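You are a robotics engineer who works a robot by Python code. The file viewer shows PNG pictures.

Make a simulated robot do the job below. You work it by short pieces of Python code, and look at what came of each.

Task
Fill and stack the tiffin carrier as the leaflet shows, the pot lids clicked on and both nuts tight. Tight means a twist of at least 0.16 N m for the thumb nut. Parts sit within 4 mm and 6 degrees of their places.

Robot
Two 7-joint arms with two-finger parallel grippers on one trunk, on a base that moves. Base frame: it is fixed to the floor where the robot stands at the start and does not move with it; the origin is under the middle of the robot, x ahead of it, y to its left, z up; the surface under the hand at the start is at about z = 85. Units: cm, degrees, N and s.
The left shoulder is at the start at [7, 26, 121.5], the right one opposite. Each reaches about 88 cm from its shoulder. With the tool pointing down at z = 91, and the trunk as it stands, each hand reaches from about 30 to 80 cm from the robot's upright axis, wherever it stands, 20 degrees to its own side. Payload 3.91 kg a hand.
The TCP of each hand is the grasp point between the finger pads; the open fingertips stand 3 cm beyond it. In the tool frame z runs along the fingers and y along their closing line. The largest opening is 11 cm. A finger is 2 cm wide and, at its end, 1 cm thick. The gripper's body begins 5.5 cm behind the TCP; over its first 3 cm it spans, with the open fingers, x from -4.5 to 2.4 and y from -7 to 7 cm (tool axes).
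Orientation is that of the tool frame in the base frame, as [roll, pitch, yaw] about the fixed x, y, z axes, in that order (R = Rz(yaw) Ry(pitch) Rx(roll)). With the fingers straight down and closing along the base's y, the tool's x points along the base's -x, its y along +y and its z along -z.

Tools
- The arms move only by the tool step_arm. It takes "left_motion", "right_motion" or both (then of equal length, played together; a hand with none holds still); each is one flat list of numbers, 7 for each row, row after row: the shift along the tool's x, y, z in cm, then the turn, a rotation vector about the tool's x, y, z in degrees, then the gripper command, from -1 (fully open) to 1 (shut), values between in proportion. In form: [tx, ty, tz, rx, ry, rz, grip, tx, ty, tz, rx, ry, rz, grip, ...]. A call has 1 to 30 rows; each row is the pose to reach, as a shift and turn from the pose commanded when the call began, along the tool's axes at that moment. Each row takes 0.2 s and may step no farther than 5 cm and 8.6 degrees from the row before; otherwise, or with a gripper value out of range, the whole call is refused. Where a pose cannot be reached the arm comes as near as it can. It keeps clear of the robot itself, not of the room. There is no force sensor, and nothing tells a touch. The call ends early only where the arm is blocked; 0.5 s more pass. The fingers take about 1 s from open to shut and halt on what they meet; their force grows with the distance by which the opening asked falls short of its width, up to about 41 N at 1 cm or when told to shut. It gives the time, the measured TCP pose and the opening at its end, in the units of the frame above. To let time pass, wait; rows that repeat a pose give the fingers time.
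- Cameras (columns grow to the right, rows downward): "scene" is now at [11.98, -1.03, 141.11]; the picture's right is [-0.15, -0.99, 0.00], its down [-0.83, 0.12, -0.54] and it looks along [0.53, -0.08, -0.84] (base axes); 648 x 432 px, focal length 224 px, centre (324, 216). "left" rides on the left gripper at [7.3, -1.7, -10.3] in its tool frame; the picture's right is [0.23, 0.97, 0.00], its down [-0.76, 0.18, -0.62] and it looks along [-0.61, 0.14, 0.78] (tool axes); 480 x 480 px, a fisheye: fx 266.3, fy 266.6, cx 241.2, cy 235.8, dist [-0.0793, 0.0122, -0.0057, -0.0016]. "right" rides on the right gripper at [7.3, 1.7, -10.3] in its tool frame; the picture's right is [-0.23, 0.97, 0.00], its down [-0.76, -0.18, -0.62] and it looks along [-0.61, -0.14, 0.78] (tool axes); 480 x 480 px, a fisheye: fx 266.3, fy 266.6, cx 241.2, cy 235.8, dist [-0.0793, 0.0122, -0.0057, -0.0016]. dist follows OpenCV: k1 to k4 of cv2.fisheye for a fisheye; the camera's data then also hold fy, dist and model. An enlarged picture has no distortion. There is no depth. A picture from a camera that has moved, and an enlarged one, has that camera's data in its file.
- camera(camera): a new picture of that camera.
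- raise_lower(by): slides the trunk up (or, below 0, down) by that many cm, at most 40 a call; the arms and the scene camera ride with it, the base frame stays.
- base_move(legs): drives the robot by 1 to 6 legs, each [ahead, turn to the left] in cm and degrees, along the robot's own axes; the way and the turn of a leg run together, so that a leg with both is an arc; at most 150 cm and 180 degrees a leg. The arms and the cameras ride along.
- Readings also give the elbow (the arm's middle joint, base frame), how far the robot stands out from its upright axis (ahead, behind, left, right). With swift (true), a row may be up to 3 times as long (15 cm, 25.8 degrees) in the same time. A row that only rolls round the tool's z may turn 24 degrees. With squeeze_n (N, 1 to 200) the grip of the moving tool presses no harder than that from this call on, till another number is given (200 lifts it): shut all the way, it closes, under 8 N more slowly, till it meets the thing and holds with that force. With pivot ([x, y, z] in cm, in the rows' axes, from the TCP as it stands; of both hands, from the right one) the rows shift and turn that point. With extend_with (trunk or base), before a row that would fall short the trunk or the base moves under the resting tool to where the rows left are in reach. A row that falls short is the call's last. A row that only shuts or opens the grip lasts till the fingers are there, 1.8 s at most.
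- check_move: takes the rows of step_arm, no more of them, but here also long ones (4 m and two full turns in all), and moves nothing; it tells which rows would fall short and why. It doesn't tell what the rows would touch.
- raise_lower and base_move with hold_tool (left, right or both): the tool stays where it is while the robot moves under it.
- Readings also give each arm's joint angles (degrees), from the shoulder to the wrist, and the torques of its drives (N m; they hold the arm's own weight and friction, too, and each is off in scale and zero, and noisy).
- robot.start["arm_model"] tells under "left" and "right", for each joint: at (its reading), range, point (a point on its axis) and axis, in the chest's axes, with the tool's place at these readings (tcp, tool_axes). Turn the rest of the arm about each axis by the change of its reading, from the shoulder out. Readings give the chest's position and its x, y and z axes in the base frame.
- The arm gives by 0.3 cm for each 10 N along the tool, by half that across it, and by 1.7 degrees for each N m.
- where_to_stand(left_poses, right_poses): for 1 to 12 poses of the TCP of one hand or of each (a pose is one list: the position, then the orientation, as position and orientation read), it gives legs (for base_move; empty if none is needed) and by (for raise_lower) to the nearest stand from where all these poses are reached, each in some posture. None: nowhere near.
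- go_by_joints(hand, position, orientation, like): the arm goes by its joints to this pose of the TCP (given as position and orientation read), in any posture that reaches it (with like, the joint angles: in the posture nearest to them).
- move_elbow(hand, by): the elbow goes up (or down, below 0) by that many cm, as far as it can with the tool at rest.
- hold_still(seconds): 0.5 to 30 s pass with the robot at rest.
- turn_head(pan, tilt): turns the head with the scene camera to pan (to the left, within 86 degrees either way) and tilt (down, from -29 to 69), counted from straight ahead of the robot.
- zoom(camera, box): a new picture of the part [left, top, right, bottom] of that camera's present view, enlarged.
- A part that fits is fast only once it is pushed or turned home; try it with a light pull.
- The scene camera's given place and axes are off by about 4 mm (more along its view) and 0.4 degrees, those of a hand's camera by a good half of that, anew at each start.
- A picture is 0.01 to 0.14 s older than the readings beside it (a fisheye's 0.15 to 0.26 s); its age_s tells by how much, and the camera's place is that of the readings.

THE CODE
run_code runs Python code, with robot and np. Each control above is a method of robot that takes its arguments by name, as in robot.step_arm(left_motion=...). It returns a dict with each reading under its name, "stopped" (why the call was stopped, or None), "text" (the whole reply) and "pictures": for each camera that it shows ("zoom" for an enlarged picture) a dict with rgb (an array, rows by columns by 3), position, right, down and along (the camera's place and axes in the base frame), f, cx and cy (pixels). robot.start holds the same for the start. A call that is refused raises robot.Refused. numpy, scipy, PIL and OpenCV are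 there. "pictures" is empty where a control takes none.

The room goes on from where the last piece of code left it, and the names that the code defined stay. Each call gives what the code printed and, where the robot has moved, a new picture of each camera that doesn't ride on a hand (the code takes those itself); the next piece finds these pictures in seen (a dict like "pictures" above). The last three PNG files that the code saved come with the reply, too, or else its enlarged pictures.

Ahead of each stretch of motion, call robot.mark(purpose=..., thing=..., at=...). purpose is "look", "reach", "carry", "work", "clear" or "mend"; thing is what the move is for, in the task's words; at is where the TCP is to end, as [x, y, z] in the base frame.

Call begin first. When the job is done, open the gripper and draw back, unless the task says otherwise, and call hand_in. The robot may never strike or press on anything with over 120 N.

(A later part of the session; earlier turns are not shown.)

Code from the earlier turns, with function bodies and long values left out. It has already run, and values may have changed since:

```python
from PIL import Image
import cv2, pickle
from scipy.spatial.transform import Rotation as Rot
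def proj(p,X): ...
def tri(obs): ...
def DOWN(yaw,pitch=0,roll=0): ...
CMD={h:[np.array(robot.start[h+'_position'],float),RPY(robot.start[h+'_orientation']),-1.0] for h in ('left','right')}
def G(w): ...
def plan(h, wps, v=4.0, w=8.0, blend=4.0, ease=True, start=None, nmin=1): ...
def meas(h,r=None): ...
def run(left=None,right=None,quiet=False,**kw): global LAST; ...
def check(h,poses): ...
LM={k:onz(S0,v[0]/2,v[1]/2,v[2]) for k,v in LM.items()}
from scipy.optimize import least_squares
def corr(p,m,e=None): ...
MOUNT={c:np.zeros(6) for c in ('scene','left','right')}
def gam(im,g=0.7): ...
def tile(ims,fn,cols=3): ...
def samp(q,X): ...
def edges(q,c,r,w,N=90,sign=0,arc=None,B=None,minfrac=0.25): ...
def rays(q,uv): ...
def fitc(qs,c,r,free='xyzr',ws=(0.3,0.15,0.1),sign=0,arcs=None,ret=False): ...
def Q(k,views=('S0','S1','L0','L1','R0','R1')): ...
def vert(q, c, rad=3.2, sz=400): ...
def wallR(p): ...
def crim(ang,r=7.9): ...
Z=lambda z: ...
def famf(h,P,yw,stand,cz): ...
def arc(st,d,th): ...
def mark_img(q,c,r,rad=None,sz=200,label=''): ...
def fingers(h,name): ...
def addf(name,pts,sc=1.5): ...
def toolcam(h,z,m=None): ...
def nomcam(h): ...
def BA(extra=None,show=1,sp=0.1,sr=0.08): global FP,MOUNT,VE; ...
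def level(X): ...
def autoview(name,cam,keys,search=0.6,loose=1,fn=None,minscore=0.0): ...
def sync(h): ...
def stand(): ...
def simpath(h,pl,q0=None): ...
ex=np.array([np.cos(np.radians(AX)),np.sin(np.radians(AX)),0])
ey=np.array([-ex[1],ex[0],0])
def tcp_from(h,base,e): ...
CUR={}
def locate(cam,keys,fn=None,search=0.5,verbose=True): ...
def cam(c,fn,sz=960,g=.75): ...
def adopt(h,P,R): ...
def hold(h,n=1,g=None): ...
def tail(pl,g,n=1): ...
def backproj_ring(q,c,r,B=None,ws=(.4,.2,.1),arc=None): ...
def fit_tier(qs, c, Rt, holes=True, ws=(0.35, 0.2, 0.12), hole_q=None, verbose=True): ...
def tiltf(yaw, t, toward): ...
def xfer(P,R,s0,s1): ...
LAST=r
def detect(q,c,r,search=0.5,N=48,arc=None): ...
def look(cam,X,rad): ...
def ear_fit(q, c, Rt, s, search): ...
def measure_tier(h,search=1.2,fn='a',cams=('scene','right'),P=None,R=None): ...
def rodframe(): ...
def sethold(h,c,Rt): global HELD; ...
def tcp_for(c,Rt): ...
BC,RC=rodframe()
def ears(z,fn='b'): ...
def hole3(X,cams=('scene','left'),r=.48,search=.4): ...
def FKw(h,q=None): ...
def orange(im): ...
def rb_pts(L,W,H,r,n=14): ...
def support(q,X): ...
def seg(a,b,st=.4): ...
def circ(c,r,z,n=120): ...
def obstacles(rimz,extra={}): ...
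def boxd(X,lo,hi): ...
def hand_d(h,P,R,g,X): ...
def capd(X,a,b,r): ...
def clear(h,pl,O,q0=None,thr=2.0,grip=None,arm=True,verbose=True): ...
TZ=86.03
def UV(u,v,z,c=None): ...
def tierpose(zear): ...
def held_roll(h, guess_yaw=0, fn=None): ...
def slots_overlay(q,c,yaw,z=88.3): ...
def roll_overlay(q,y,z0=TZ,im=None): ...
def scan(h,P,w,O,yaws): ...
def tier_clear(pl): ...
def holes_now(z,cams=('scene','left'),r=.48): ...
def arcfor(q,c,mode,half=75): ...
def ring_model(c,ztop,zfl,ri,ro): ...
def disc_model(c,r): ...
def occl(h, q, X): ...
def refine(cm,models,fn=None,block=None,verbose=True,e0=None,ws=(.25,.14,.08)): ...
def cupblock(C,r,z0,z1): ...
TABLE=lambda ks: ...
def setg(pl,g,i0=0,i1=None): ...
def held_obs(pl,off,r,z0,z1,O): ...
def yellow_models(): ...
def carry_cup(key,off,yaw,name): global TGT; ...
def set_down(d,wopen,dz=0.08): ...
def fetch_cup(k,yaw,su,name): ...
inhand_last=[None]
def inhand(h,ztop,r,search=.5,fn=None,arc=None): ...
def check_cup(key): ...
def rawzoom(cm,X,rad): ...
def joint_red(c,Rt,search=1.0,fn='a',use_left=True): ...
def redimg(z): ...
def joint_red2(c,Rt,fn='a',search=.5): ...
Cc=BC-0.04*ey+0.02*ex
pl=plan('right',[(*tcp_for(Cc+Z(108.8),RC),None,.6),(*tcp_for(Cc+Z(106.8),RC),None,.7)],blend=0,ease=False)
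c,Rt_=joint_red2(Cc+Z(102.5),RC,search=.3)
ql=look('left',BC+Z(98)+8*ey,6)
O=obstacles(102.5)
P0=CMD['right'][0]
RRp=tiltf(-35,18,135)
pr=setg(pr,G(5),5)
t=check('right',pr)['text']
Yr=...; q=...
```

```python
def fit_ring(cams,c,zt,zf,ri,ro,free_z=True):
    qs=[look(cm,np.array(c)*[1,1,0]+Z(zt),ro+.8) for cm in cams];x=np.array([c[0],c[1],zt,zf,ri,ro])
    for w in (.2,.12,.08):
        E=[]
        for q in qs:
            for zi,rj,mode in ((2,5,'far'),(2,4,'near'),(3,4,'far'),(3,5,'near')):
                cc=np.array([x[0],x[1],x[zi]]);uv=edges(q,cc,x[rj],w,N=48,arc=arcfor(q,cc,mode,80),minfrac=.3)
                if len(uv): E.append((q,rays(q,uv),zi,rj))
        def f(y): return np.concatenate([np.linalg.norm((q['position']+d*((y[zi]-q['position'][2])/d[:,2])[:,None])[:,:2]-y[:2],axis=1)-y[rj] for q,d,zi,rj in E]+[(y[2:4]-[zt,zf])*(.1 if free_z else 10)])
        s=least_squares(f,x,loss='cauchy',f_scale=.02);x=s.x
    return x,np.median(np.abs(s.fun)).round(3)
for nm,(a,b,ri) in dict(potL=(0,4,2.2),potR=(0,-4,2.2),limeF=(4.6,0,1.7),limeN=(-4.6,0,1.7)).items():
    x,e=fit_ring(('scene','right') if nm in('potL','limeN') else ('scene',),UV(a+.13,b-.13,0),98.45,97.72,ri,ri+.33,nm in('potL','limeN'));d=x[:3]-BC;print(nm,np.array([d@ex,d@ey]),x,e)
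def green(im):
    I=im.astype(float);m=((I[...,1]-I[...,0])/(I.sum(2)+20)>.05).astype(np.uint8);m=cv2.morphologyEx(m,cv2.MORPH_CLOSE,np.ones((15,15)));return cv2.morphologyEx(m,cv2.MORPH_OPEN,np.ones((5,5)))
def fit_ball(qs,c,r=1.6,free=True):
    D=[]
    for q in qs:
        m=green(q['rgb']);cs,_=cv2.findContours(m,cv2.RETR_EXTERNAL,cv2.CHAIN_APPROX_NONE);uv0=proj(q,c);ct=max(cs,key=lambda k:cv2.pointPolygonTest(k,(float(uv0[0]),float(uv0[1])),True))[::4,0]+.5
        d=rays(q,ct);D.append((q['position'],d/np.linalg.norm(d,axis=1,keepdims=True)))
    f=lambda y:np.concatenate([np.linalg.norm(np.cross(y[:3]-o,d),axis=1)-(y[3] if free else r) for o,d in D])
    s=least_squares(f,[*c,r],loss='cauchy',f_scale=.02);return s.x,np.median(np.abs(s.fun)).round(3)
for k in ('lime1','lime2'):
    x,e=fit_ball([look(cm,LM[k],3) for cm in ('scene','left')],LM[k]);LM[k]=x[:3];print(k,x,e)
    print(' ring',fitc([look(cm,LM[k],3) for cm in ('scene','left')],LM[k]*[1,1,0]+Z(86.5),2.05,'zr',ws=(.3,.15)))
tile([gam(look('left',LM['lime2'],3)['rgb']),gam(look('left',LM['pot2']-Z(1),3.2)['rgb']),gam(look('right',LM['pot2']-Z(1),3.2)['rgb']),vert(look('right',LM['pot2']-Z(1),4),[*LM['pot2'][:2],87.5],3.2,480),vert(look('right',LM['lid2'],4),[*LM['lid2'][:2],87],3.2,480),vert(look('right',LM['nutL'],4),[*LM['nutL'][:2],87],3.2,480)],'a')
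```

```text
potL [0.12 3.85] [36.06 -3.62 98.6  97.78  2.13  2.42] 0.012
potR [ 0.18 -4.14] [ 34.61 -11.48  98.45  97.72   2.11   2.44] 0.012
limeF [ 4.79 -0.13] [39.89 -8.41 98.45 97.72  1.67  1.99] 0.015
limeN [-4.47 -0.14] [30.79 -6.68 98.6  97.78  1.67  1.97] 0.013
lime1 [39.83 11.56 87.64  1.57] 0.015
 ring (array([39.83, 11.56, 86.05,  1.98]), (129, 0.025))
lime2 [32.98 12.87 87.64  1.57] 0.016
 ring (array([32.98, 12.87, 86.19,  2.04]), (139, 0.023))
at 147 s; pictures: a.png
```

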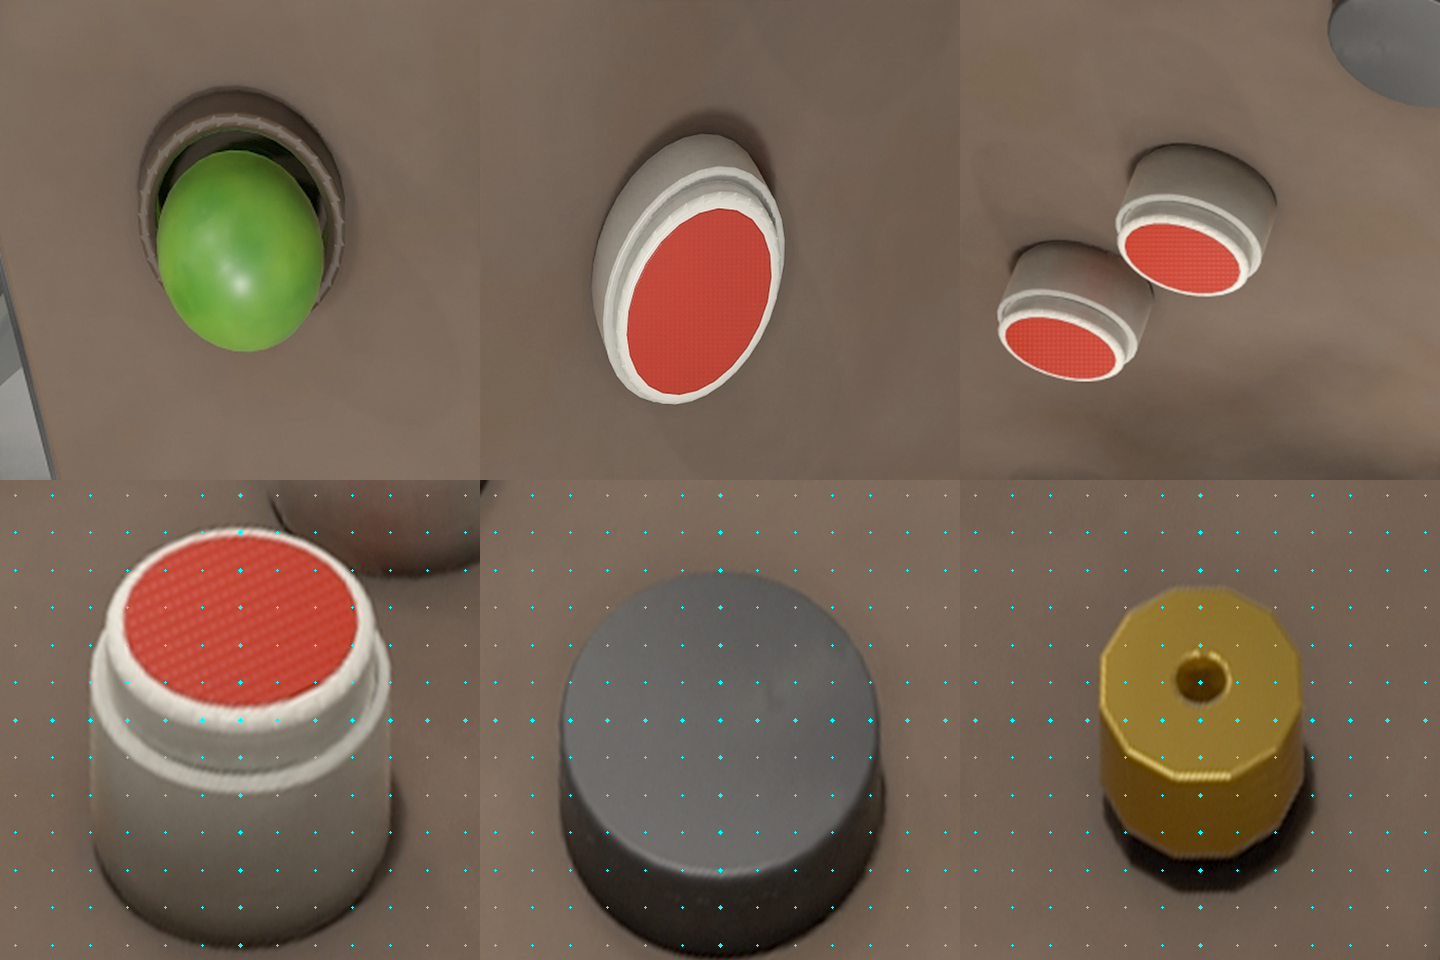

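```python
Cr=UV(.12,-.14,0);RF=97.78;RT=98.6;RIMZ=102.55
SEAT={'potL':UV(0,4,0,Cr),'potR':UV(0,-4,0,Cr),'limeF':UV(4.62,0,0,Cr),'limeN':UV(-4.62,0,0,Cr)}
O=obstacles(RIMZ)
def things(ks): return (np.vstack([circ(SEAT[k],2.1 if 'pot' in k else 1.6,z) for k in ks for z in (99.4,100.8 if 'pot' in k else 99.4)]),0)
for k,z,w in (('potL',RF+4.0,4.8),('potR',RF+4.0,4.8),('limeF',RF+4.0,4),('limeN',RF+4.0,4)):
    print(k,[s for s in scan('left',SEAT[k]+Z(z),w,obstacles(RIMZ,{'o':things([j for j in SEAT if j!=k])}),np.arange(-130,160,10)) if s[1]>0.5])
```

```text
potL [(60, 0.8), (70, 1.1), (80, 1.3), (90, 0.9), (100, 0.6)]
potR [(-110, 0.8), (-100, 1.2), (-90, 0.8)]
limeF [(-20, 0.6), (-10, 0.8)]
limeN [(-20, 0.7), (-10, 1.1), (0, 0.8)]
at 147 s; pictures: none, as the robot has not moved
```

```python
for k,w,ys in (('potR',4.8,(35,50,65,79,95,110,125,-70,-85)),('limeF',4,(-10,10,25,40,130,145)),('limeN',4,(10,25,40,130,145))):
    for y in ys:
        print(k,y,end=' ');clear('left',[[SEAT[k]+Z(RF+4.0+dz),DOWN(y),G(w)] for dz in (0,1,3)],obstacles(RIMZ,{'o':things([j for j in SEAT if j!=k])}),arm=False,thr=1.0)
```

```text
potR 35 left 3 rows; ikerr 0 wall 99 q [120, 64, -105, 129, -66, 27, 56] {'rodR-motor': (0.1, 0), 'tier-tip': (0.2, 0), 'tier-fing': (-0.2, 0)}
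potR 50 left 3 rows; ikerr 0 wall 99 q [120, 64, -105, 129, -66, 27, 56] {'rodR-motor': (-0.3, 0), 'tier-tip': (0.6, 2), 'tier-fing': (0.1, 0), 'o-tip': (1.0, 0)}
potR 65 left 3 rows; ikerr 0 wall 99 q [120, 64, -105, 129, -66, 27, 56] {'rodR-motor': (-0.3, 0), 'tier-tip': (1.0, 2), 'tier-fing': (0.6, 0)}
potR 79 left 3 rows; ikerr 0 wall 99 q [120, 64, -105, 129, -66, 27, 56] {'rodR-motor': (-0.2, 0)}
potR 95 left 3 rows; ikerr 0 wall 99 q [120, 64, -105, 129, -66, 27, 56] {'rodR-motor': (-0.3, 0), 'tier-fing': (0.6, 0)}
potR 110 left 3 rows; ikerr 0 wall 99 q [120, 64, -105, 129, -66, 27, 56] {'rodR-motor': (-0.3, 0), 'tier-tip': (0.6, 2), 'tier-fing': (0.2, 0)}
potR 125 left 3 rows; ikerr 0 wall 99 q [120, 64, -105, 129, -66, 27, 56] {'rodR-motor': (0.3, 0), 'tier-tip': (0.3, 2), 'tier-fing': (-0.1, 0), 'ears-fing': (0.9, 0)}
potR -70 left 3 rows; ikerr 0 wall 99 q [120, 64, -105, 129, -66, 27, 56] {'tier-tip': (0.6, 2), 'tier-fing': (0.2, 0)}
potR -85 left 3 rows; ikerr 0 wall 99 q [120, 64, -105, 129, -66, 27, 56] {'tier-fing': (0.6, 0)}
limeF -10 left 3 rows; ikerr 0 wall 99 q [120, 64, -105, 129, -66, 27, 56] {'tier-fing': (0.8, 0)}
limeF 10 left 3 rows; ikerr 0 wall 99 q [120, 64, -105, 129, -66, 27, 56] {'tier-tip': (0.5, 2), 'tier-fing': (0.1, 0), 'o-tip': (0.9, 0)}
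limeF 25 left 3 rows; ikerr 0 wall 99 q [120, 64, -105, 129, -66, 27, 56] {'tier-tip': (0.1, 0), 'tier-fing': (-0.2, 0), 'o-tip': (0.9, 1), 'o-fing': (0.9, 0)}
limeF 40 left 3 rows; ikerr 0 wall 99 q [120, 64, -105, 129, -66, 27, 56] {'tier-tip': (-0.1, 0), 'tier-fing': (-0.2, 0), 'o-fing': (1.0, 0)}
limeF 130 left 3 rows; ikerr 0 wall 99 q [120, 64, -105, 129, -66, 27, 56] {'tier-tip': (0.1, 0), 'tier-fing': (-0.2, 0), 'o-tip': (0.9, 0), 'o-fing': (1.0, 0)}
limeF 145 left 3 rows; ikerr 0 wall 99 q [120, 64, -105, 129, -66, 27, 56] {'tier-tip': (0.5, 2), 'tier-fing': (0.1, 0), 'o-tip': (0.9, 1), 'o-fing': (1.0, 0)}
limeN 10 left 3 rows; ikerr 0 wall 99 q [120, 64, -105, 129, -66, 27, 56] {'tier-tip': (0.8, 2), 'tier-fing': (0.4, 0), 'o-tip': (0.9, 0)}
limeN 25 left 3 rows; ikerr 0 wall 99 q [120, 64, -105, 129, -66, 27, 56] {'tier-tip': (0.4, 0), 'tier-fing': (-0.0, 0), 'o-tip': (0.9, 1), 'o-fing': (0.9, 0)}
limeN 40 left 3 rows; ikerr 0 wall 99 q [120, 64, -105, 129, -66, 27, 56] {'tier-tip': (0.2, 2), 'tier-fing': (-0.2, 0), 'o-fing': (1.0, 0)}
limeN 130 left 3 rows; ikerr 0 wall 99 q [120, 64, -105, 129, -66, 27, 56] {'tier-tip': (0.3, 2), 'tier-fing': (-0.2, 0), 'o-tip': (0.9, 0), 'o-fing': (1.0, 0)}
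limeN 145 left 3 rows; ikerr 0 wall 99 q [120, 64, -105, 129, -66, 27, 56] {'tier-tip': (0.6, 0), 'tier-fing': (0.2, 0), 'o-tip': (0.9, 1), 'o-fing': (1.0, 0)}
at 147 s; pictures: none, as the robot has not moved
```

```python
_hd=hand_d
def hand_d(h,P,R,g,X):
    D=_hd(h,P,R,g,X);T=R.inv().apply(X-P);D['motor']=np.minimum(boxd(T,[-4.55,-2.5,-8.5],[-2.4,2.5,-5.5]),boxd(T,[-5.5,-3,-10],[-2.4,3,-8.5]));return D
POTH=LM['pot2'][2]-TZ;print(POTH)
adopt('left',*locate('left',['pot2','lid2','nutL','nutR','rodLt']))
gp=LM['pot2']*[1,1,0]+Z(TZ+4.0);Rp=DOWN(Yr+90)
pl=setg(plan('left',[(gp+Z(11),Rp,None),(gp+Z(4.5),None,None,3)],blend=4),G(5.6));clear('left',pl,O,thr=3)
robot.mark(purpose='reach',thing='pot',at=gp.round(1).tolist())
run(left=pl)
P,R=refine('left',TABLE(['pot1','pot2','lid2']));adopt('left',P,R)
run(left=tail(tail(plan('left',[(gp,Rp,None)],v=2.2),G(5.6)),1.0),squeeze_n=12)
x,im=inhand('left',gp[2]-LM['pot2'][2],1.55);off=inhand_last[0].copy();tile([im],'a',1)
```

```text
2.820188290231286
left true tcp [ 38.12  21.04 117.91] true-cmd [ 0.12  0.04 -0.09] [-0.25  0.08 -0.1 ] {'pot2': 0.0, 'lid2': 0.01, 'nutL': 0.01, 'rodLt': 0.01}
left 9 rows; ikerr 0.0 wall 89.5 q [93, 35, -119, 100, -63, -2, 63] {}
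t=148.9 left pos [48.17 18.12 94.5 ] ori [179.9, -0.2, 79.1] open 5.59 err [-0.04  0.04 -0.03] [ 0.18 -0.14 -0.06] J [94.2, 35.0, -119.0, 100.7, -63.4, -1.5, 63.9] 
left true-cmd [-0.1  -0.07  0.05] [ 0.21 -0.12 -0.14] n 130 med 0.013 inl 1.0
t=151.7 left pos [48.14 18.21 89.89] ori [180.0, -0.2, 79.5] open 3.9 err [-0.07  0.13 -0.14] [ 0.2  -0.04  0.34] J [88.5, 33.9, -119.6, 96.0, -60.0, -4.3, 61.2] 
in hand [-0.17  0.01  1.18] 1.33 (90, 0.024) free z [-0.02 -0.03  0.98] (90, 0.004)
at 152 s; pictures: scene, a.png
```

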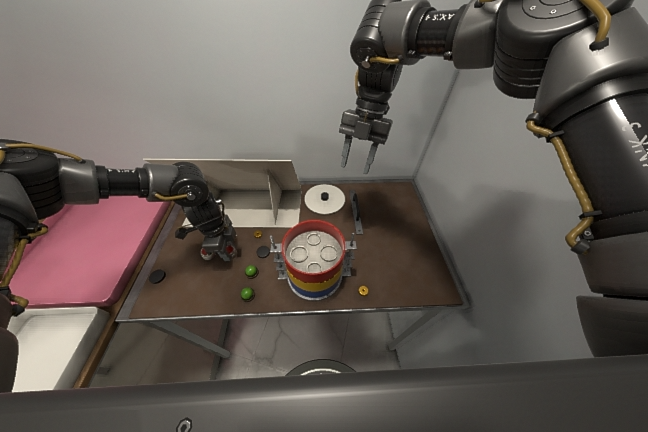

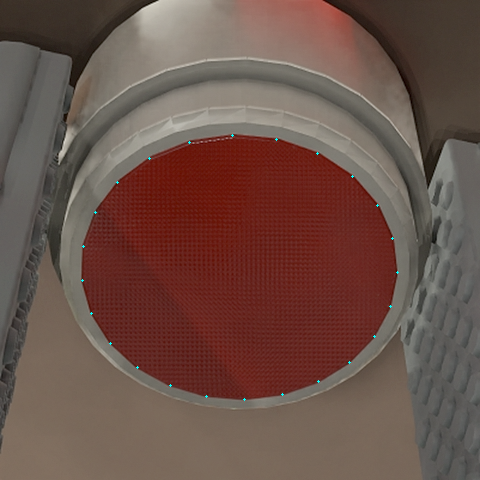

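```python
locate('scene',['rodLt','rodRt','pot1','nutR','barN','nutL','lid2'])
P,R=refine('left',TABLE(['pot1'])+[disc_model(LM['lid1'],2.12),disc_model(LM['lid2'],2.12),disc_model(LM['nutL'],.33)],'a')
print('pot1',fitc([look('scene',LM['pot1'],2.5),look('left',LM['pot1'],2.5),look('right',LM['pot1'],2.5)],LM['pot1'],1.55,ws=(.1,.06)),LM['pot1'])
print('pot1 old views',fitc(Q('pot1',('S0','S1','S2','L0','L1','L2','R0','R1')),LM['pot1'],1.55,ws=(.1,.06)))
print('pot2 now',fitc([look('scene',LM['pot2'],2.5),look('left',LM['pot2'],2.5),look('right',LM['pot2'],2.5)],LM['pot2'],1.55,ws=(.2,.1,.06)),LM['pot2'])
print('tool z of pot top',R.inv().apply(LM['pot2']-P))
b=robot.camera(camera='left')['pictures']['left'];t=toolcam('left',b);u,v=proj(t,[0,0,2]);z=toolcam('left',robot.zoom(camera='left',box=[int(u-55),int(v-55),int(u+55),int(v+55)])['pictures']['zoom'])
for zz in (1.0,1.1,1.2):
    print(zz,fitc([z],[-.1,0,zz],1.55,'xyr',ws=(.15,.06)),'bottom',fitc([z],[-.1,0,zz+2.82],1.98,'xr',ws=(.2,.08),arcs=[(-60,60)]))
tile([gam(z['rgb'])],'b',1)
```

```text
scene [-0.   -0.01 -0.   -0.    0.    0.  ] {'rodLt': 0.0, 'rodRt': 0.01, 'nutR': 0.0, 'barN': 0.0, 'nutL': 0.0, 'lid2': 0.01}
left true-cmd [ 0.02  0.08 -0.81] [0.2  0.02 0.44] n 42 med 0.014 inl 0.88
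pot1 (array([49.53, 24.96, 88.82,  1.55]), (181, 0.015)) [49.52 24.94 88.85]
pot1 old views (array([49.52, 24.94, 88.85,  1.55]), (720, 0.013))
pot2 now (array([48.1 , 18.08, 88.86,  1.55]), (165, 0.016)) [48.21 18.08 88.85]
tool z of pot top [-0.08 -0.01  0.37]
1.0 (array([-0.04, -0.02,  1.  ,  1.55]), (90, 0.004)) bottom (array([-0.17,  0.  ,  3.82,  2.01]), (90, 0.003))
1.1 (array([-0.1 , -0.01,  1.1 ,  1.57]), (90, 0.004)) bottom (array([-0.22,  0.  ,  3.92,  2.02]), (90, 0.007))
1.2 (array([-0.17,  0.  ,  1.2 ,  1.58]), (90, 0.004)) bottom (array([-0.24,  0.  ,  4.02,  2.  ]), (90, 0.01))
at 152 s; pictures: a.png, b.png
```

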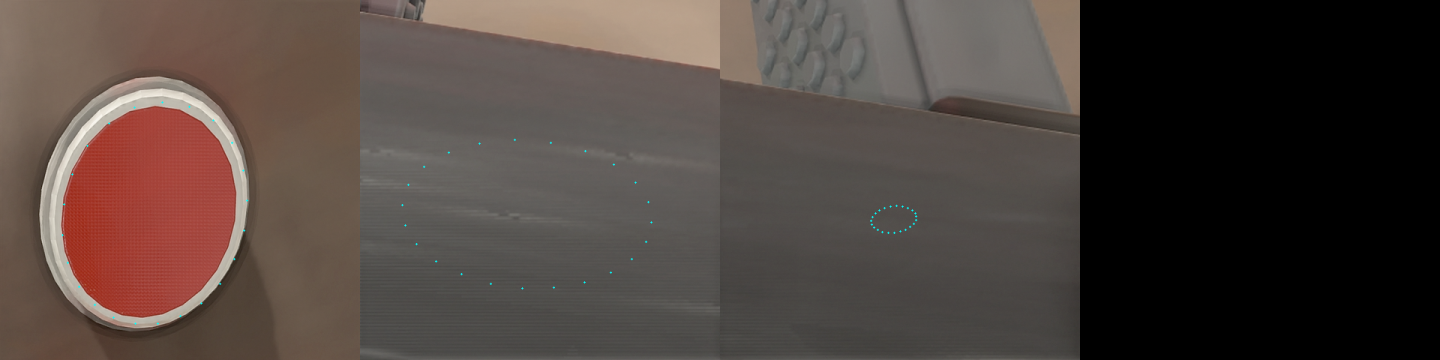

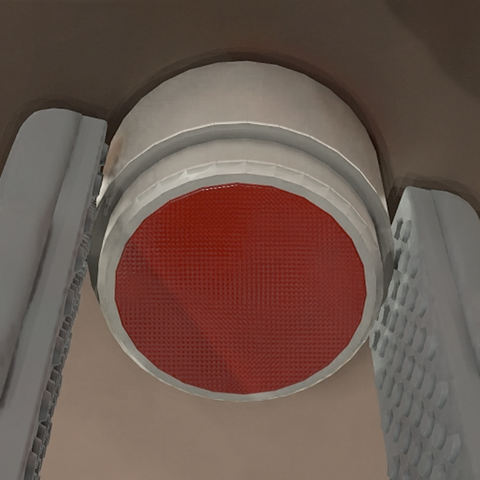

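```python
off=np.array([-.05,-.02,1.02])
def wallblock(C,rimz):
    def b(o,X):
        bad=np.zeros(len(X),bool)
        for z in np.arange(rimz+.05,rimz-6,-.15):
            p=o+(X-o)*((z-o[2])/(X[:,2]-o[2]))[:,None];r=np.linalg.norm(p[:,:2]-C[:2],axis=1);bad|=(r>7.55)&(r<8.2)&(z>X[:,2]+.5)
        return bad
    return b
IN={}
def red_models():
    M=[ring_model(c,RT,RF,2.13 if 'pot' in k else 1.67,2.43 if 'pot' in k else 1.98) for k,c in SEAT.items() if k not in IN]
    for k,c in IN.items():
        if 'pot' in k: M.append(disc_model(c[:3],c[3]))
    return M+[(LM[k],1.0,[(LM[k],.2,'all')]) for k in ('rodLt','rodRt')]+[(Cr+Z(RIMZ),8.2,[(Cr+Z(RIMZ-.03),8.09,'far'),(Cr+Z(RIMZ-.03),7.69,'near'),(Cr+Z(RF),7.69,'far')])]
def carry_red(key,off,H,r,yaw,name,su=1,hov=1.8,zbot=None):
    global TGT
    Rd=DOWN(yaw);TGT=SEAT[key]+Z((RF if zbot is None else zbot)+H)-Rd.apply(off);P0=CMD['left'][0];zc=108.4
    robot.mark(purpose='carry',thing=name,at=TGT.round(1).tolist())
    Pv=P0+Z(9)
    pl=plan('left',[(Pv,None,None,3),(UV(7*su,13,zc),Rd,None),(UV(6*su,6,zc),None,None),(TGT*[1,1,0]+Z(zc-.3),None,None),(TGT+Z(hov),None,None,2.5)],blend=[3,3,3,1.2])
    w=G(LAST['left_opening']);clear('left',pl,O,grip=w,thr=2);a=clear('left',pl,{k:O[k] for k in ('rodL','rodR','leaf','ears')},grip=w,verbose=False);b=held_obs(pl,off,r,off[2],off[2]+H,O);print('held clearance',b)
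    t=check('left',pl)['text']
    if a<0.6 or b<0.6 or 'every row' not in t: print(t);raise RuntimeError('tight')
    run(left=pl);return hover_check(key,off,H,r)
def hover_check(key,off,H,r,fn='a'):
    X=CMD['left'][0]+CMD['left'][1].apply(off);b1=cupblock(X,r,X[2]-H,X[2]);b2=wallblock(Cr,RIMZ)
    P,R=refine('left',red_models(),fn,block=lambda o,X:b1(o,X)|b2(o,X))
    d=P+R.apply(off)-SEAT[key]-Z(H+RF);Pm,Rm=meas('left');dm=Pm+Rm.apply(off)-SEAT[key]-Z(H+RF)
    print('thing - seat u,v,z',np.array([d@ex,d@ey,d[2]]),'by reading',np.array([dm@ex,dm@ey,dm[2]]));return d
d=carry_red('potR',off,POTH,2.0,Yr+90,'pot')
x,im=inhand('left',off[2],1.55)
X=CMD['left'][0]+CMD['left'][1].apply(off)
tile([im,gam(look('scene',X-Z(2),5)['rgb']),gam(look('right',X-Z(2),5)['rgb'])],'b')
```

```text
left 15 rows; ikerr 0.0 wall 63.3 q [100, -6, -105, 99, -73, 7, 105] {'tier-tip': (1.7, 13), 'rodR-motor': (1.7, 14), 'tier-fing': (1.7, 14)}
held clearance 1.5
t=155.4 left pos [ 34.57 -11.17 103.39] ori [-179.9, 0.3, 79.0] open 3.9 err [-0.01  0.25 -0.03] [-0.28  0.16 -0.16] J [104.3, -6.6, -110.6, 100.7, -65.4, 10.0, 106.3] 
left true-cmd [0.06 0.18 0.01] [ 0.03  0.16 -0.13] n 545 med 0.018 inl 0.86
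thing - seat u,v,z [0.02 0.19 1.81] by reading [-0.06  0.24  1.77]
in hand [-0.05 -0.02  1.02] 1.43 (90, 0.007) free z [-0.02 -0.03  0.97] (90, 0.003)
at 155 s; pictures: scene, a.png, b.png
```

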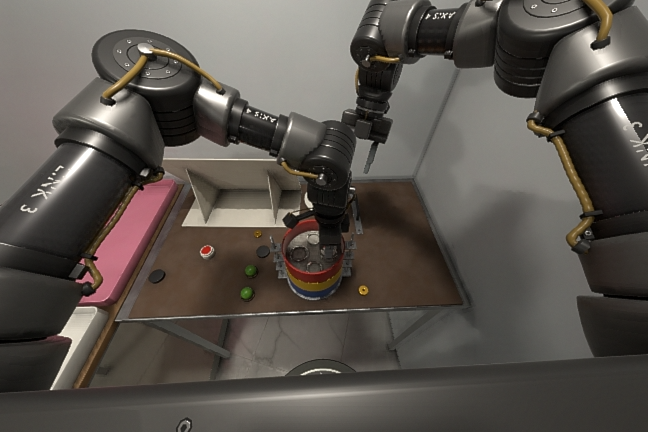

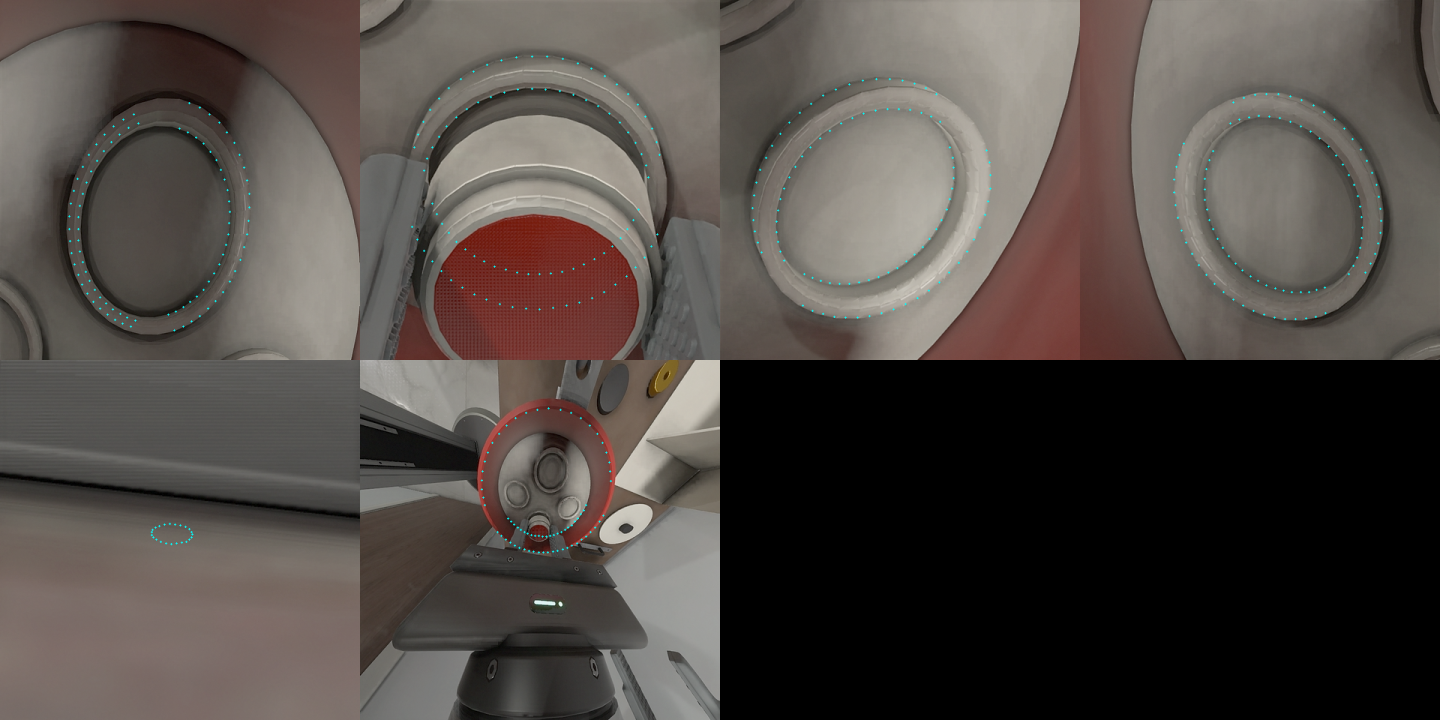

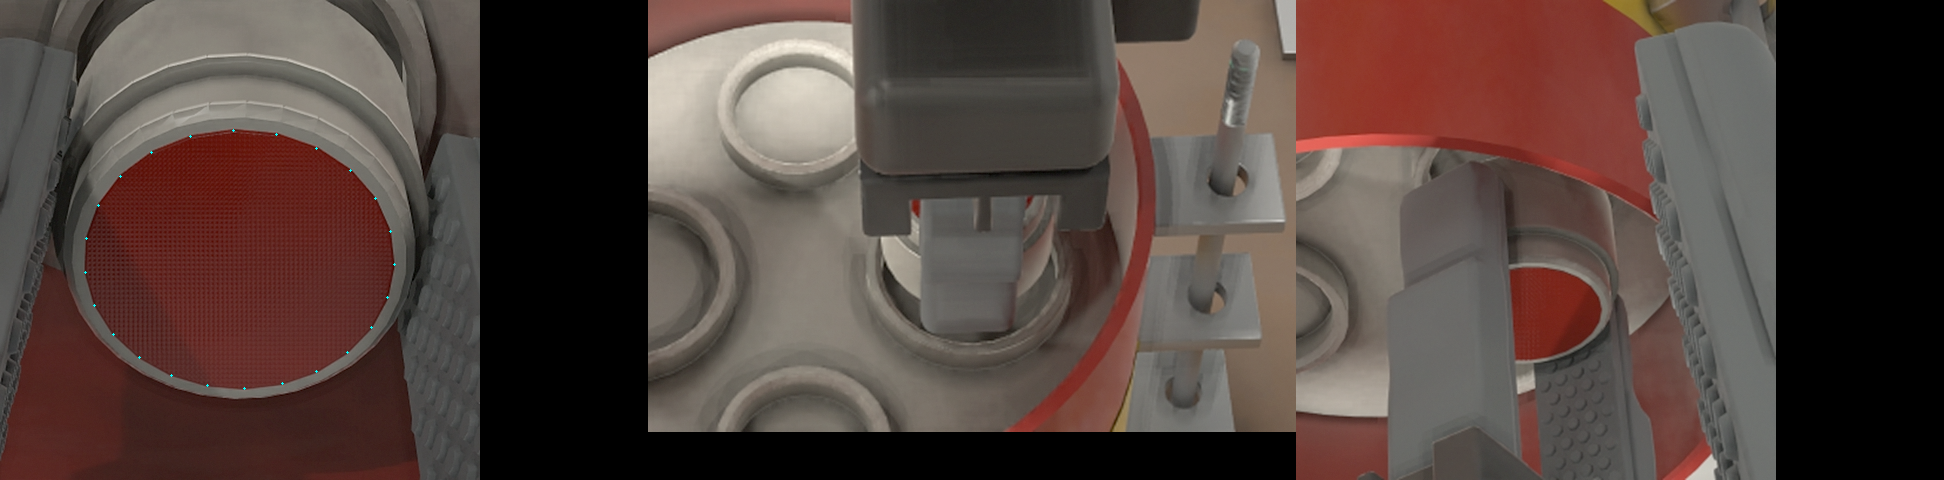

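```python
def set_red(d,wopen=None,dz=0.05):
    P0=CMD['left'][0];P1=P0-[d[0],d[1],0]
    pl=tail(plan('left',[(P1-Z(.5),None,None,.6),(P1-Z(d[2]-dz),None,None,.7)],blend=0,ease=False),1.0)
    return run(left=tail(pl,G(wopen)) if wopen else pl)
def fetch(X,yaw,su,name,wopen,ztcp,close=True,hover=0,sq=12):
    P0=CMD['left'][0];gp=np.array(X)*[1,1,0]+Z(ztcp);Rp=yaw if isinstance(yaw,Rot) else DOWN(yaw);zc=108.4
    robot.mark(purpose='reach',thing=name,at=gp.round(1).tolist())
    pl=plan('left',[(P0*[1,1,0]+Z(zc-.3),None,None,3),(UV(6*su,6,zc),None,None),(UV(7*su,13,zc),None,None),(gp+Z(10),Rp,None),(gp+Z(hover),None,None,2.5)],blend=[1.2,3,3,3])
    pl=setg(pl,G(wopen),3)
    clear('left',pl,O,thr=2);a=clear('left',pl,{k:O[k] for k in ('rodL','rodR','leaf','ears')},verbose=False);t=check('left',pl)['text']
    if a<0.6 or 'every row' not in t: print(t);raise RuntimeError('tight')
    run(left=tail(tail(pl,G(wopen)),1.0) if close and not hover else pl,squeeze_n=sq);return gp
def check_pot(key):
    X=SEAT[key]+Z(RF+POTH);q=look('scene',X,3.2);x,sc,info=detect(q,X,1.55,.6);xr,_=fitc([q,look('right',X,3)],x,1.55,'xyz',ws=(.15,.08))
    IN[key]=np.r_[x,1.55];dd=x-X;d2=xr[:3]-X;print(key,'off u,v',np.array([dd@ex,dd@ey]),info,'stereo',np.array([d2@ex,d2@ey,d2[2]]))
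set_red(d+0.01*ey,4.8)
fetch(LM['pot1'],Yr+90,1,'pot',5.6,TZ+4.1)
x,im=inhand('left',1.1,1.55);off=inhand_last[0].copy()
locate('scene',['rodLt','rodRt','nutR','barN','nutL','lid2']);check_pot('potR')
tile([im,gam(look('scene',Cr+Z(100),9)['rgb'])],'a',2)
```

```text
t=156.6 left pos [ 34.66 -11.49 101.63] ori [-179.9, 0.3, 79.0] open 4.81 err [ 0.14  0.13 -0.03] [-0.28  0.16 -0.16] J [102.3, -7.3, -111.8, 99.5, -64.9, 8.4, 105.7] 
left 18 rows; ikerr 0.0 wall 62.4 q [94, 39, -130, 95, -53, 0, 54] {'rodR-motor': (1.5, 0), 'tier-tip': (1.3, 0), 'tier-fing': (1.2, 0)}
t=162.4 left pos [49.52 25.15 90.22] ori [-179.9, 0.3, 79.1] open 3.89 err [0.   0.21 0.09] [-0.28  0.15 -0.06] J [90.6, 41.4, -123.2, 93.9, -57.2, -1.4, 51.3] 
in hand [-0.05 -0.04  1.1 ] 1.46 (90, 0.011) free z [-0.1  -0.03  1.18] (90, 0.004)
scene [-0.01 -0.02  0.01 -0.    0.    0.01] {'rodLt': 0.0, 'rodRt': 0.01, 'nutR': 0.02, 'barN': 0.02, 'nutL': 0.0, 'lid2': 0.01}
potR off u,v [ 0.05 -0.09] (90, 0.009) stereo [ 0.01 -0.08  0.07]
at 162 s; pictures: scene, a.png
```

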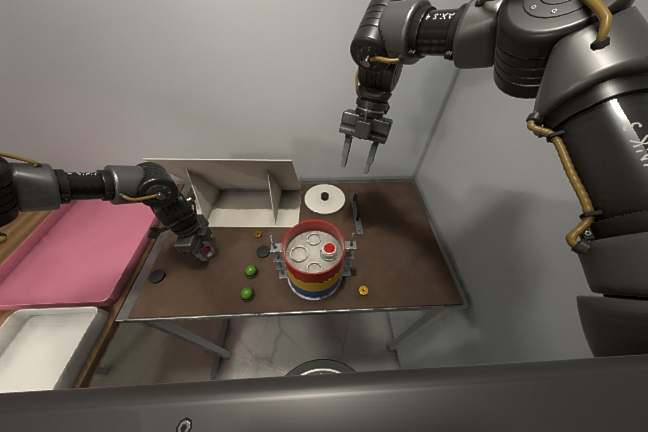

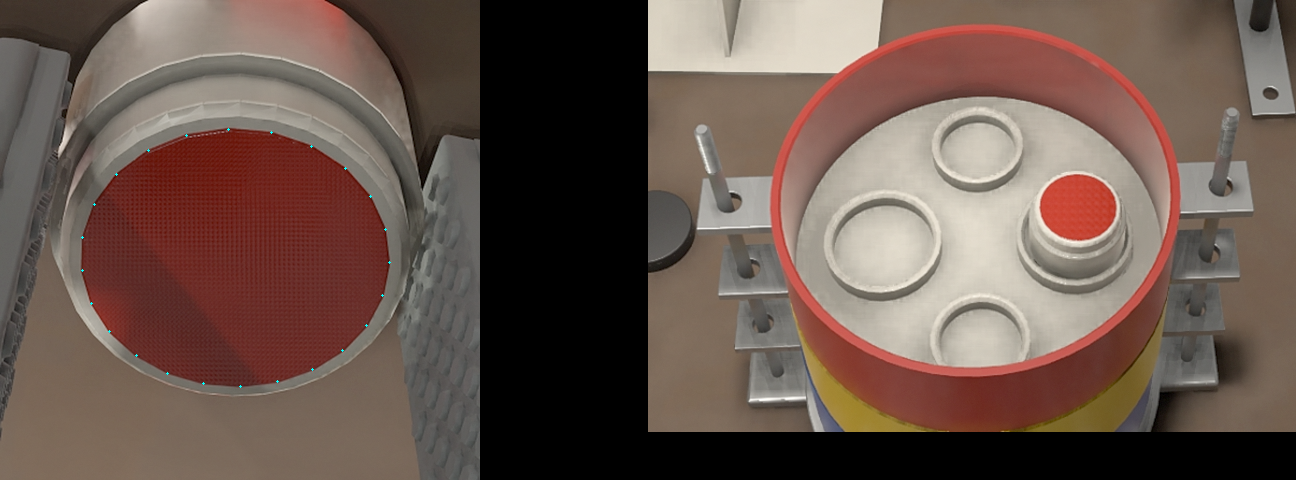

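```python
adopt('left',CMD['left'][0]+[0.02,0.12,0],CMD['left'][1])
off=np.array([-.11,-.03,1.2])
d=carry_red('potL',off,POTH,2.0,Yr+90,'pot')
X=CMD['left'][0]+CMD['left'][1].apply(off)
def over_circles(q,cs):
    im=gam(q['rgb']).copy()
    for c,r in cs:
        for u,v in proj(q,circ(c,r,c[2],40)):
            if abs(u)<3000 and abs(v)<3000: cv2.circle(im,(int(u),int(v)),1,(0,255,255),-1)
    return im
Xe=SEAT['potL']+Z(RF+POTH)+d
tile([over_circles(look(cm,X-Z(2),4.5),[(Xe,1.55),(Xe-Z(.72),2.0),(Xe-Z(2.7),2.0)]) for cm in ('scene','right')],'b',2)
```

```text
left 15 rows; ikerr 0.0 wall 71.1 q [101, 6, -107, 111, -71, 5, 104] {'tier-tip': (1.8, 13), 'tier-fing': (1.9, 14)}
held clearance 1.7
t=165.9 left pos [ 36.07  -3.54 103.57] ori [-179.9, 0.3, 79.0] open 3.89 err [-0.03 -0.03 -0.03] [-0.28  0.16 -0.16] J [103.0, 5.4, -109.6, 111.5, -68.1, 5.5, 104.3] 
left true-cmd [ 0.08 -0.09 -0.03] [ 0.06 -0.35 -0.03] n 161 med 0.015 inl 0.95
thing - seat u,v,z [ 0.1  -0.07  1.77] by reading [-0.03 -0.04  1.77]
at 166 s; pictures: scene, a.png, b.png
```

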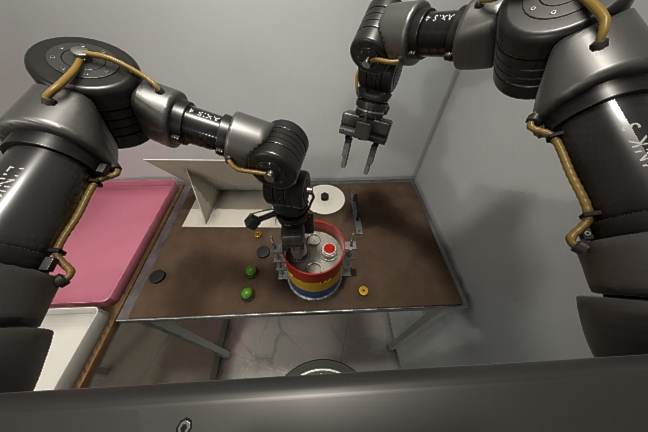

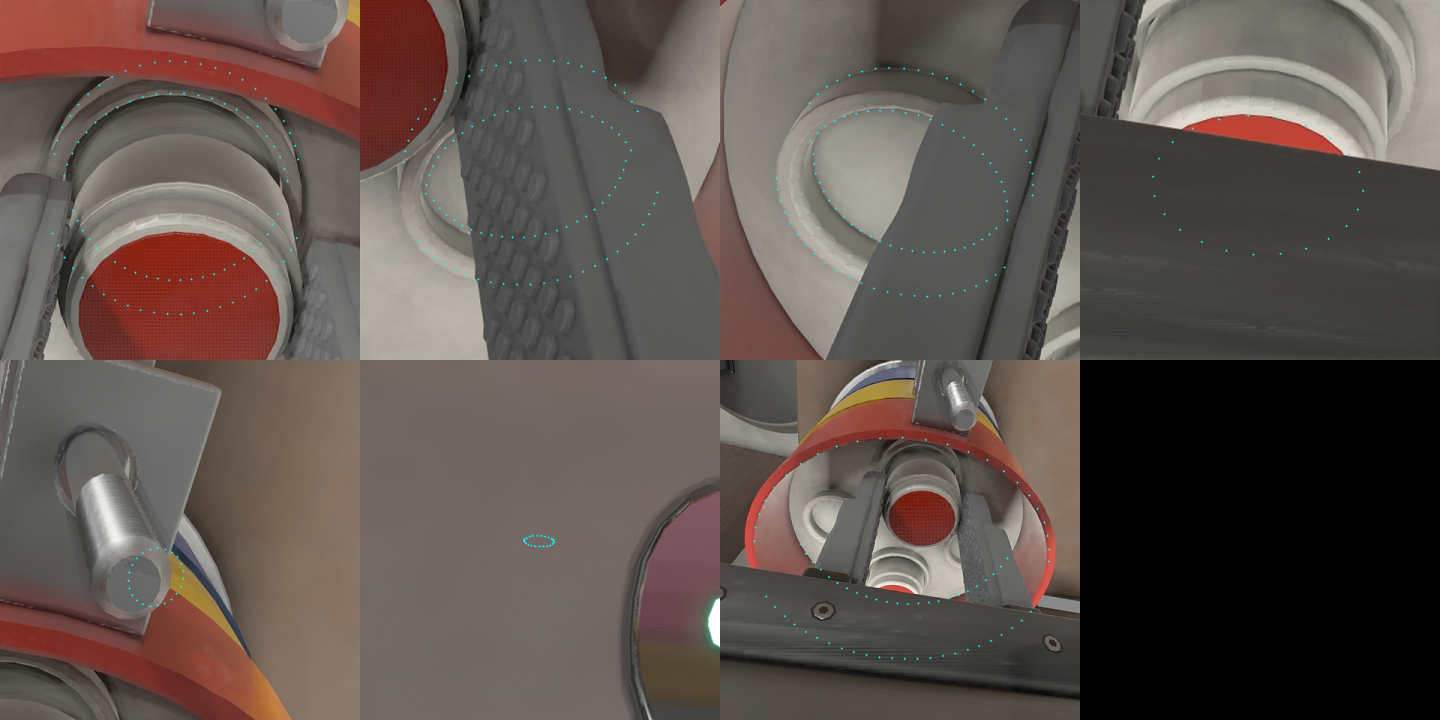

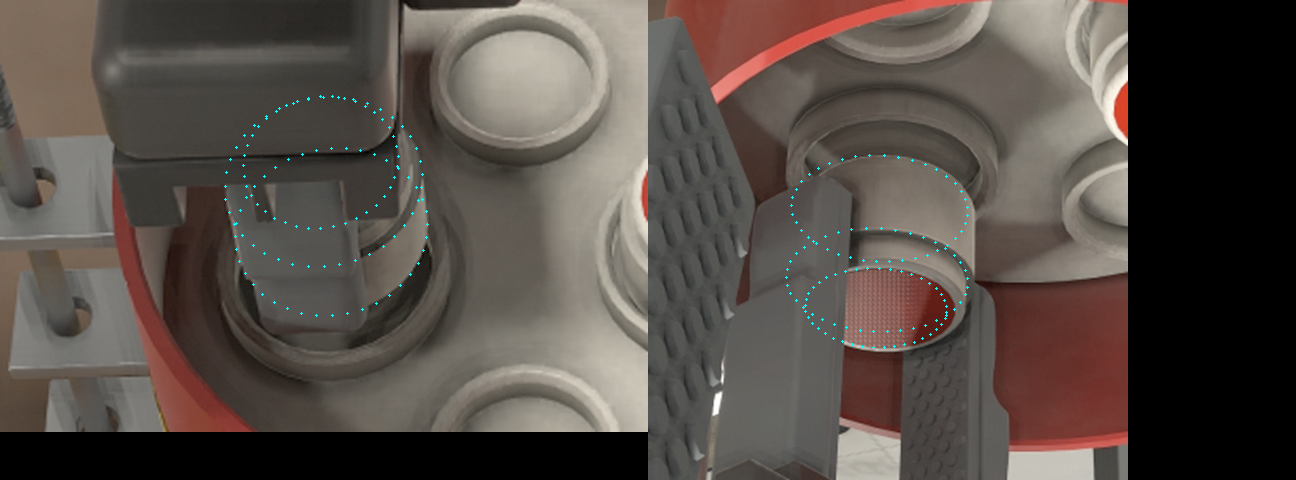

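```python
locate('right',['barN','nutR','lid2','nutL','rodLt','rodRt']);locate('scene',['rodLt','rodRt','nutR','barN','nutL','lid2'])
qr=look('right',X,3);x,sc,info=detect(qr,Xe,1.55,.3,arc=(-180,0));print('right cam: pot top',x-SEAT['potL']-Z(RF+POTH),info)
CUR['left']=None;ql=look('left',LM['rodLt'],.8);xt,sc,info=detect(ql,LM['rodLt'],.2,.35);e=LM['rodLt']-xt;print('camera shift by rod tip',np.array([e@ex,e@ey]),info)
ql=look('left',X,2.5);xl,sc,info=detect(ql,Xe,1.55,.3);xl=xl+e;dd=xl-SEAT['potL'];print('left cam: pot u,v',np.array([dd@ex,dd@ey]),info)
ql=corr(rawzoom('left',X,2.5),MOUNT['left'],np.r_[e,0,0,0]);X3,r3=tri([(ql,*proj(ql,xl)),(qr,*proj(qr,x))]);dd=X3-SEAT['potL']-Z(RF+POTH);print('stereo',np.array([dd@ex,dd@ey,dd[2]]),r3)
tile([over_circles(look(cm,X-Z(2),4.5),[(X3,1.55),(X3-Z(.72),2.0),(X3-Z(2.7),2.0)]) for cm in ('scene','right')],'b',2)
```

```text
right true tcp [ 48.99 -21.98 116.87] true-cmd [ 0.17 -0.01  0.06] [-0.26  0.02 -0.26] {'barN': 0.02, 'nutR': 0.01, 'lid2': 0.02, 'nutL': 0.02, 'rodLt': 0.05}
scene [ 0.01 -0.01 -0.    0.    0.    0.  ] {'rodLt': 0.01, 'rodRt': 0.01, 'nutR': 0.01, 'barN': 0.0, 'nutL': 0.01, 'lid2': 0.0}
right cam: pot top [ 0.25 -0.17  1.77] (79, 0.009)
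camera shift by rod tip [0.2  0.15] (82, 0.007)
left cam: pot u,v [0.21 0.01] (90, 0.006)
stereo [ 0.21 -0.04  1.7 ] [0.01 0.01]
at 166 s; pictures: b.png
```

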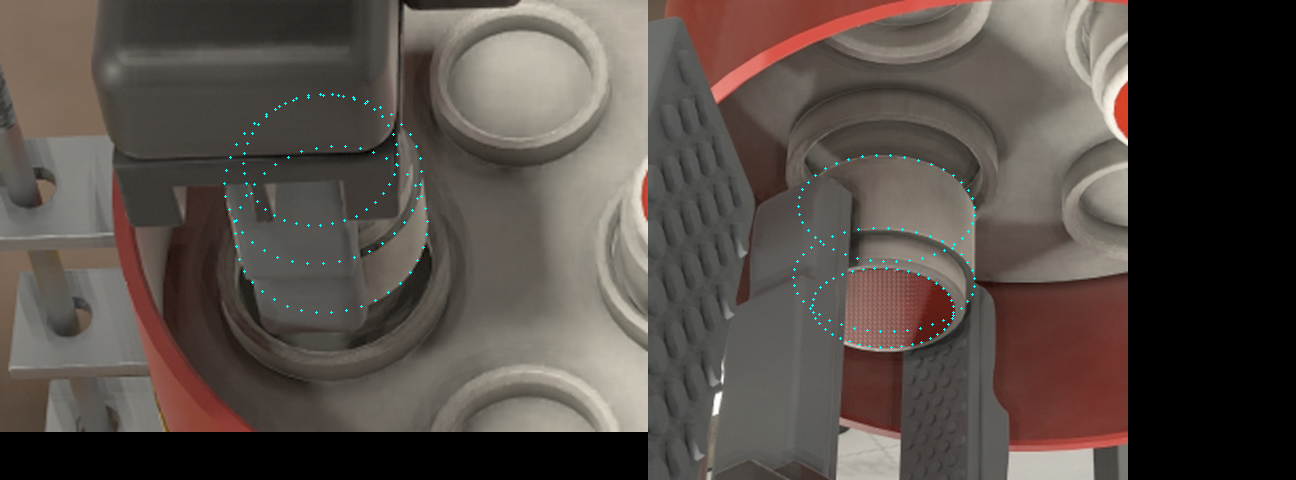

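```python
set_red(0.16*ex-0.05*ey+Z(1.74),4.8)
LIMEZ=TZ+4.0
fetch(LM['lime1'],Yr,1,'lime',4.6,LIMEZ,sq=10)
locate('scene',['rodLt','rodRt','nutR','barN','nutL','lid2']);locate('right',['barN','nutR','lid2','nutL']);check_pot('potL');check_pot('potR')
def ball_inhand(h):
    b=robot.camera(camera=h)['pictures'][h];t=toolcam(h,b);u,v=proj(t,[0,0,2.4]);z=toolcam(h,robot.zoom(camera=h,box=[int(u-45),int(v-45),int(u+45),int(v+45)])['pictures']['zoom'])
    x,e=fit_ball([z],np.array([0,0,2.4]),1.59,free=False);print('ball in hand',x,e);return x[:3],gam(z['rgb'])
xb,im=ball_inhand('left')
tile([im,gam(look('scene',Cr+Z(100),9)['rgb'])],'a',2)
```

```text
t=167.2 left pos [ 36.03  -3.4  101.84] ori [-179.9, 0.2, 79.0] open 4.77 err [ 0.07  0.03 -0.07] [-0.18  0.14 -0.16] J [101.0, 5.3, -110.7, 111.0, -67.6, 3.4, 103.9] 
left 21 rows; ikerr 0.0 wall 70.8 q [92, 24, -128, 111, -54, -11, -7] {'tier-tip': (1.6, 0), 'tier-fing': (1.6, 0)}
t=173.4 left pos [39.93 11.51 89.88] ori [-179.9, 0.2, -10.7] open 3.08 err [ 0.1  -0.05 -0.15] [0.14 0.18 0.14] J [90.2, 24.6, -124.6, 110.4, -57.4, -11.1, -7.8] 
scene [ 0.   -0.01 -0.   -0.    0.    0.  ] {'rodLt': 0.0, 'rodRt': 0.02, 'nutR': 0.01, 'barN': 0.01, 'nutL': 0.01}
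right true tcp [ 48.9  -21.99 116.84] true-cmd [ 0.07 -0.02  0.03] [-0.19  0.02 -0.3 ] {'barN': 0.02, 'nutR': 0.01, 'lid2': 0.02, 'nutL': 0.01}
potL off u,v [-0.01  0.06] (90, 0.011) stereo [-0.01  0.06  0.01]
potR off u,v [ 0.05 -0.08] (90, 0.01) stereo [ 0.05 -0.08  0.01]
ball in hand [ 0.7  -0.16  1.42  1.59] 0.046
at 173 s; pictures: scene, a.png
```

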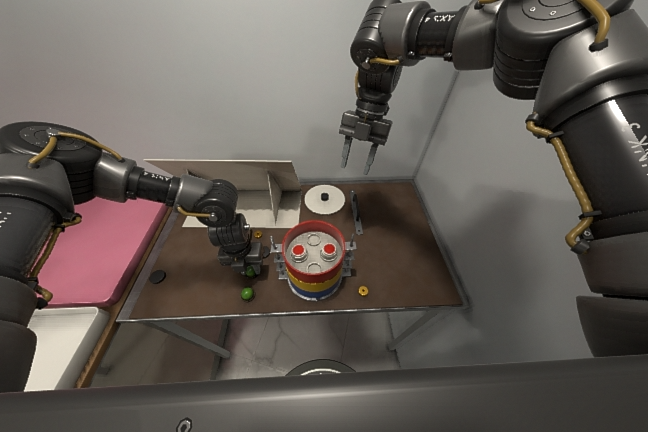

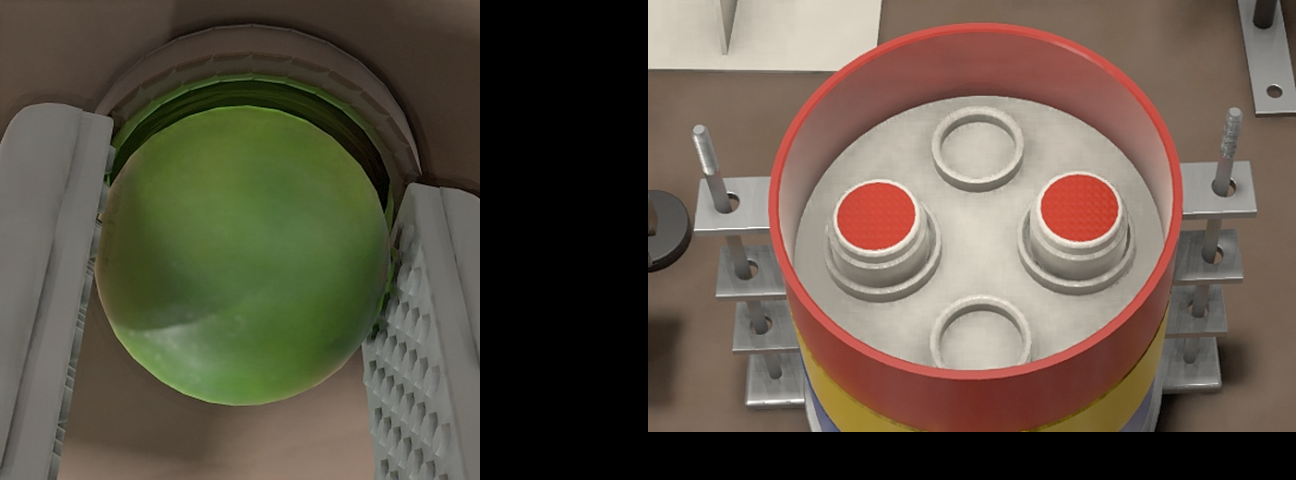

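```python
off=np.array([0,0,.73])
d=carry_red('limeF',off,3.2,1.6,Yr,'lime',hov=1.5)
xb,im=ball_inhand('left')
locate('right',['barN','nutR','lid2','nutL'],verbose=False)
def ball_world(key,dz):
    X=SEAT[key]+Z(RF+1.6+dz);tile([over_circles(look(cm,X,4),[(X,1.6)]) for cm in ('scene','right')]+[im],'b',3)
ball_world('limeF',1.5)
```

```text
left 13 rows; ikerr 0.0 wall 66.3 q [104, -2, -113, 96, -65, 11, 7] {'rodL-body': (1.7, 4), 'tier-tip': (1.4, 12), 'tier-fing': (1.3, 12)}
held clearance 1.3
t=176.5 left pos [ 39.87  -8.41 103.19] ori [-179.8, 0.2, -10.7] open 3.08 err [ 0.03 -0.   -0.02] [0.23 0.16 0.14] J [103.7, -1.4, -112.5, 96.0, -66.1, 11.4, 6.8] 
left true-cmd [0.09 0.07 0.06] [0.27 0.34 0.22] n 116 med 0.012 inl 0.91
thing - seat u,v,z [0.07 0.09 1.56] by reading [0.03 0.01 1.48]
ball in hand [-0.04  0.06  2.4   1.59] 0.058
at 177 s; pictures: scene, a.png, b.png
```

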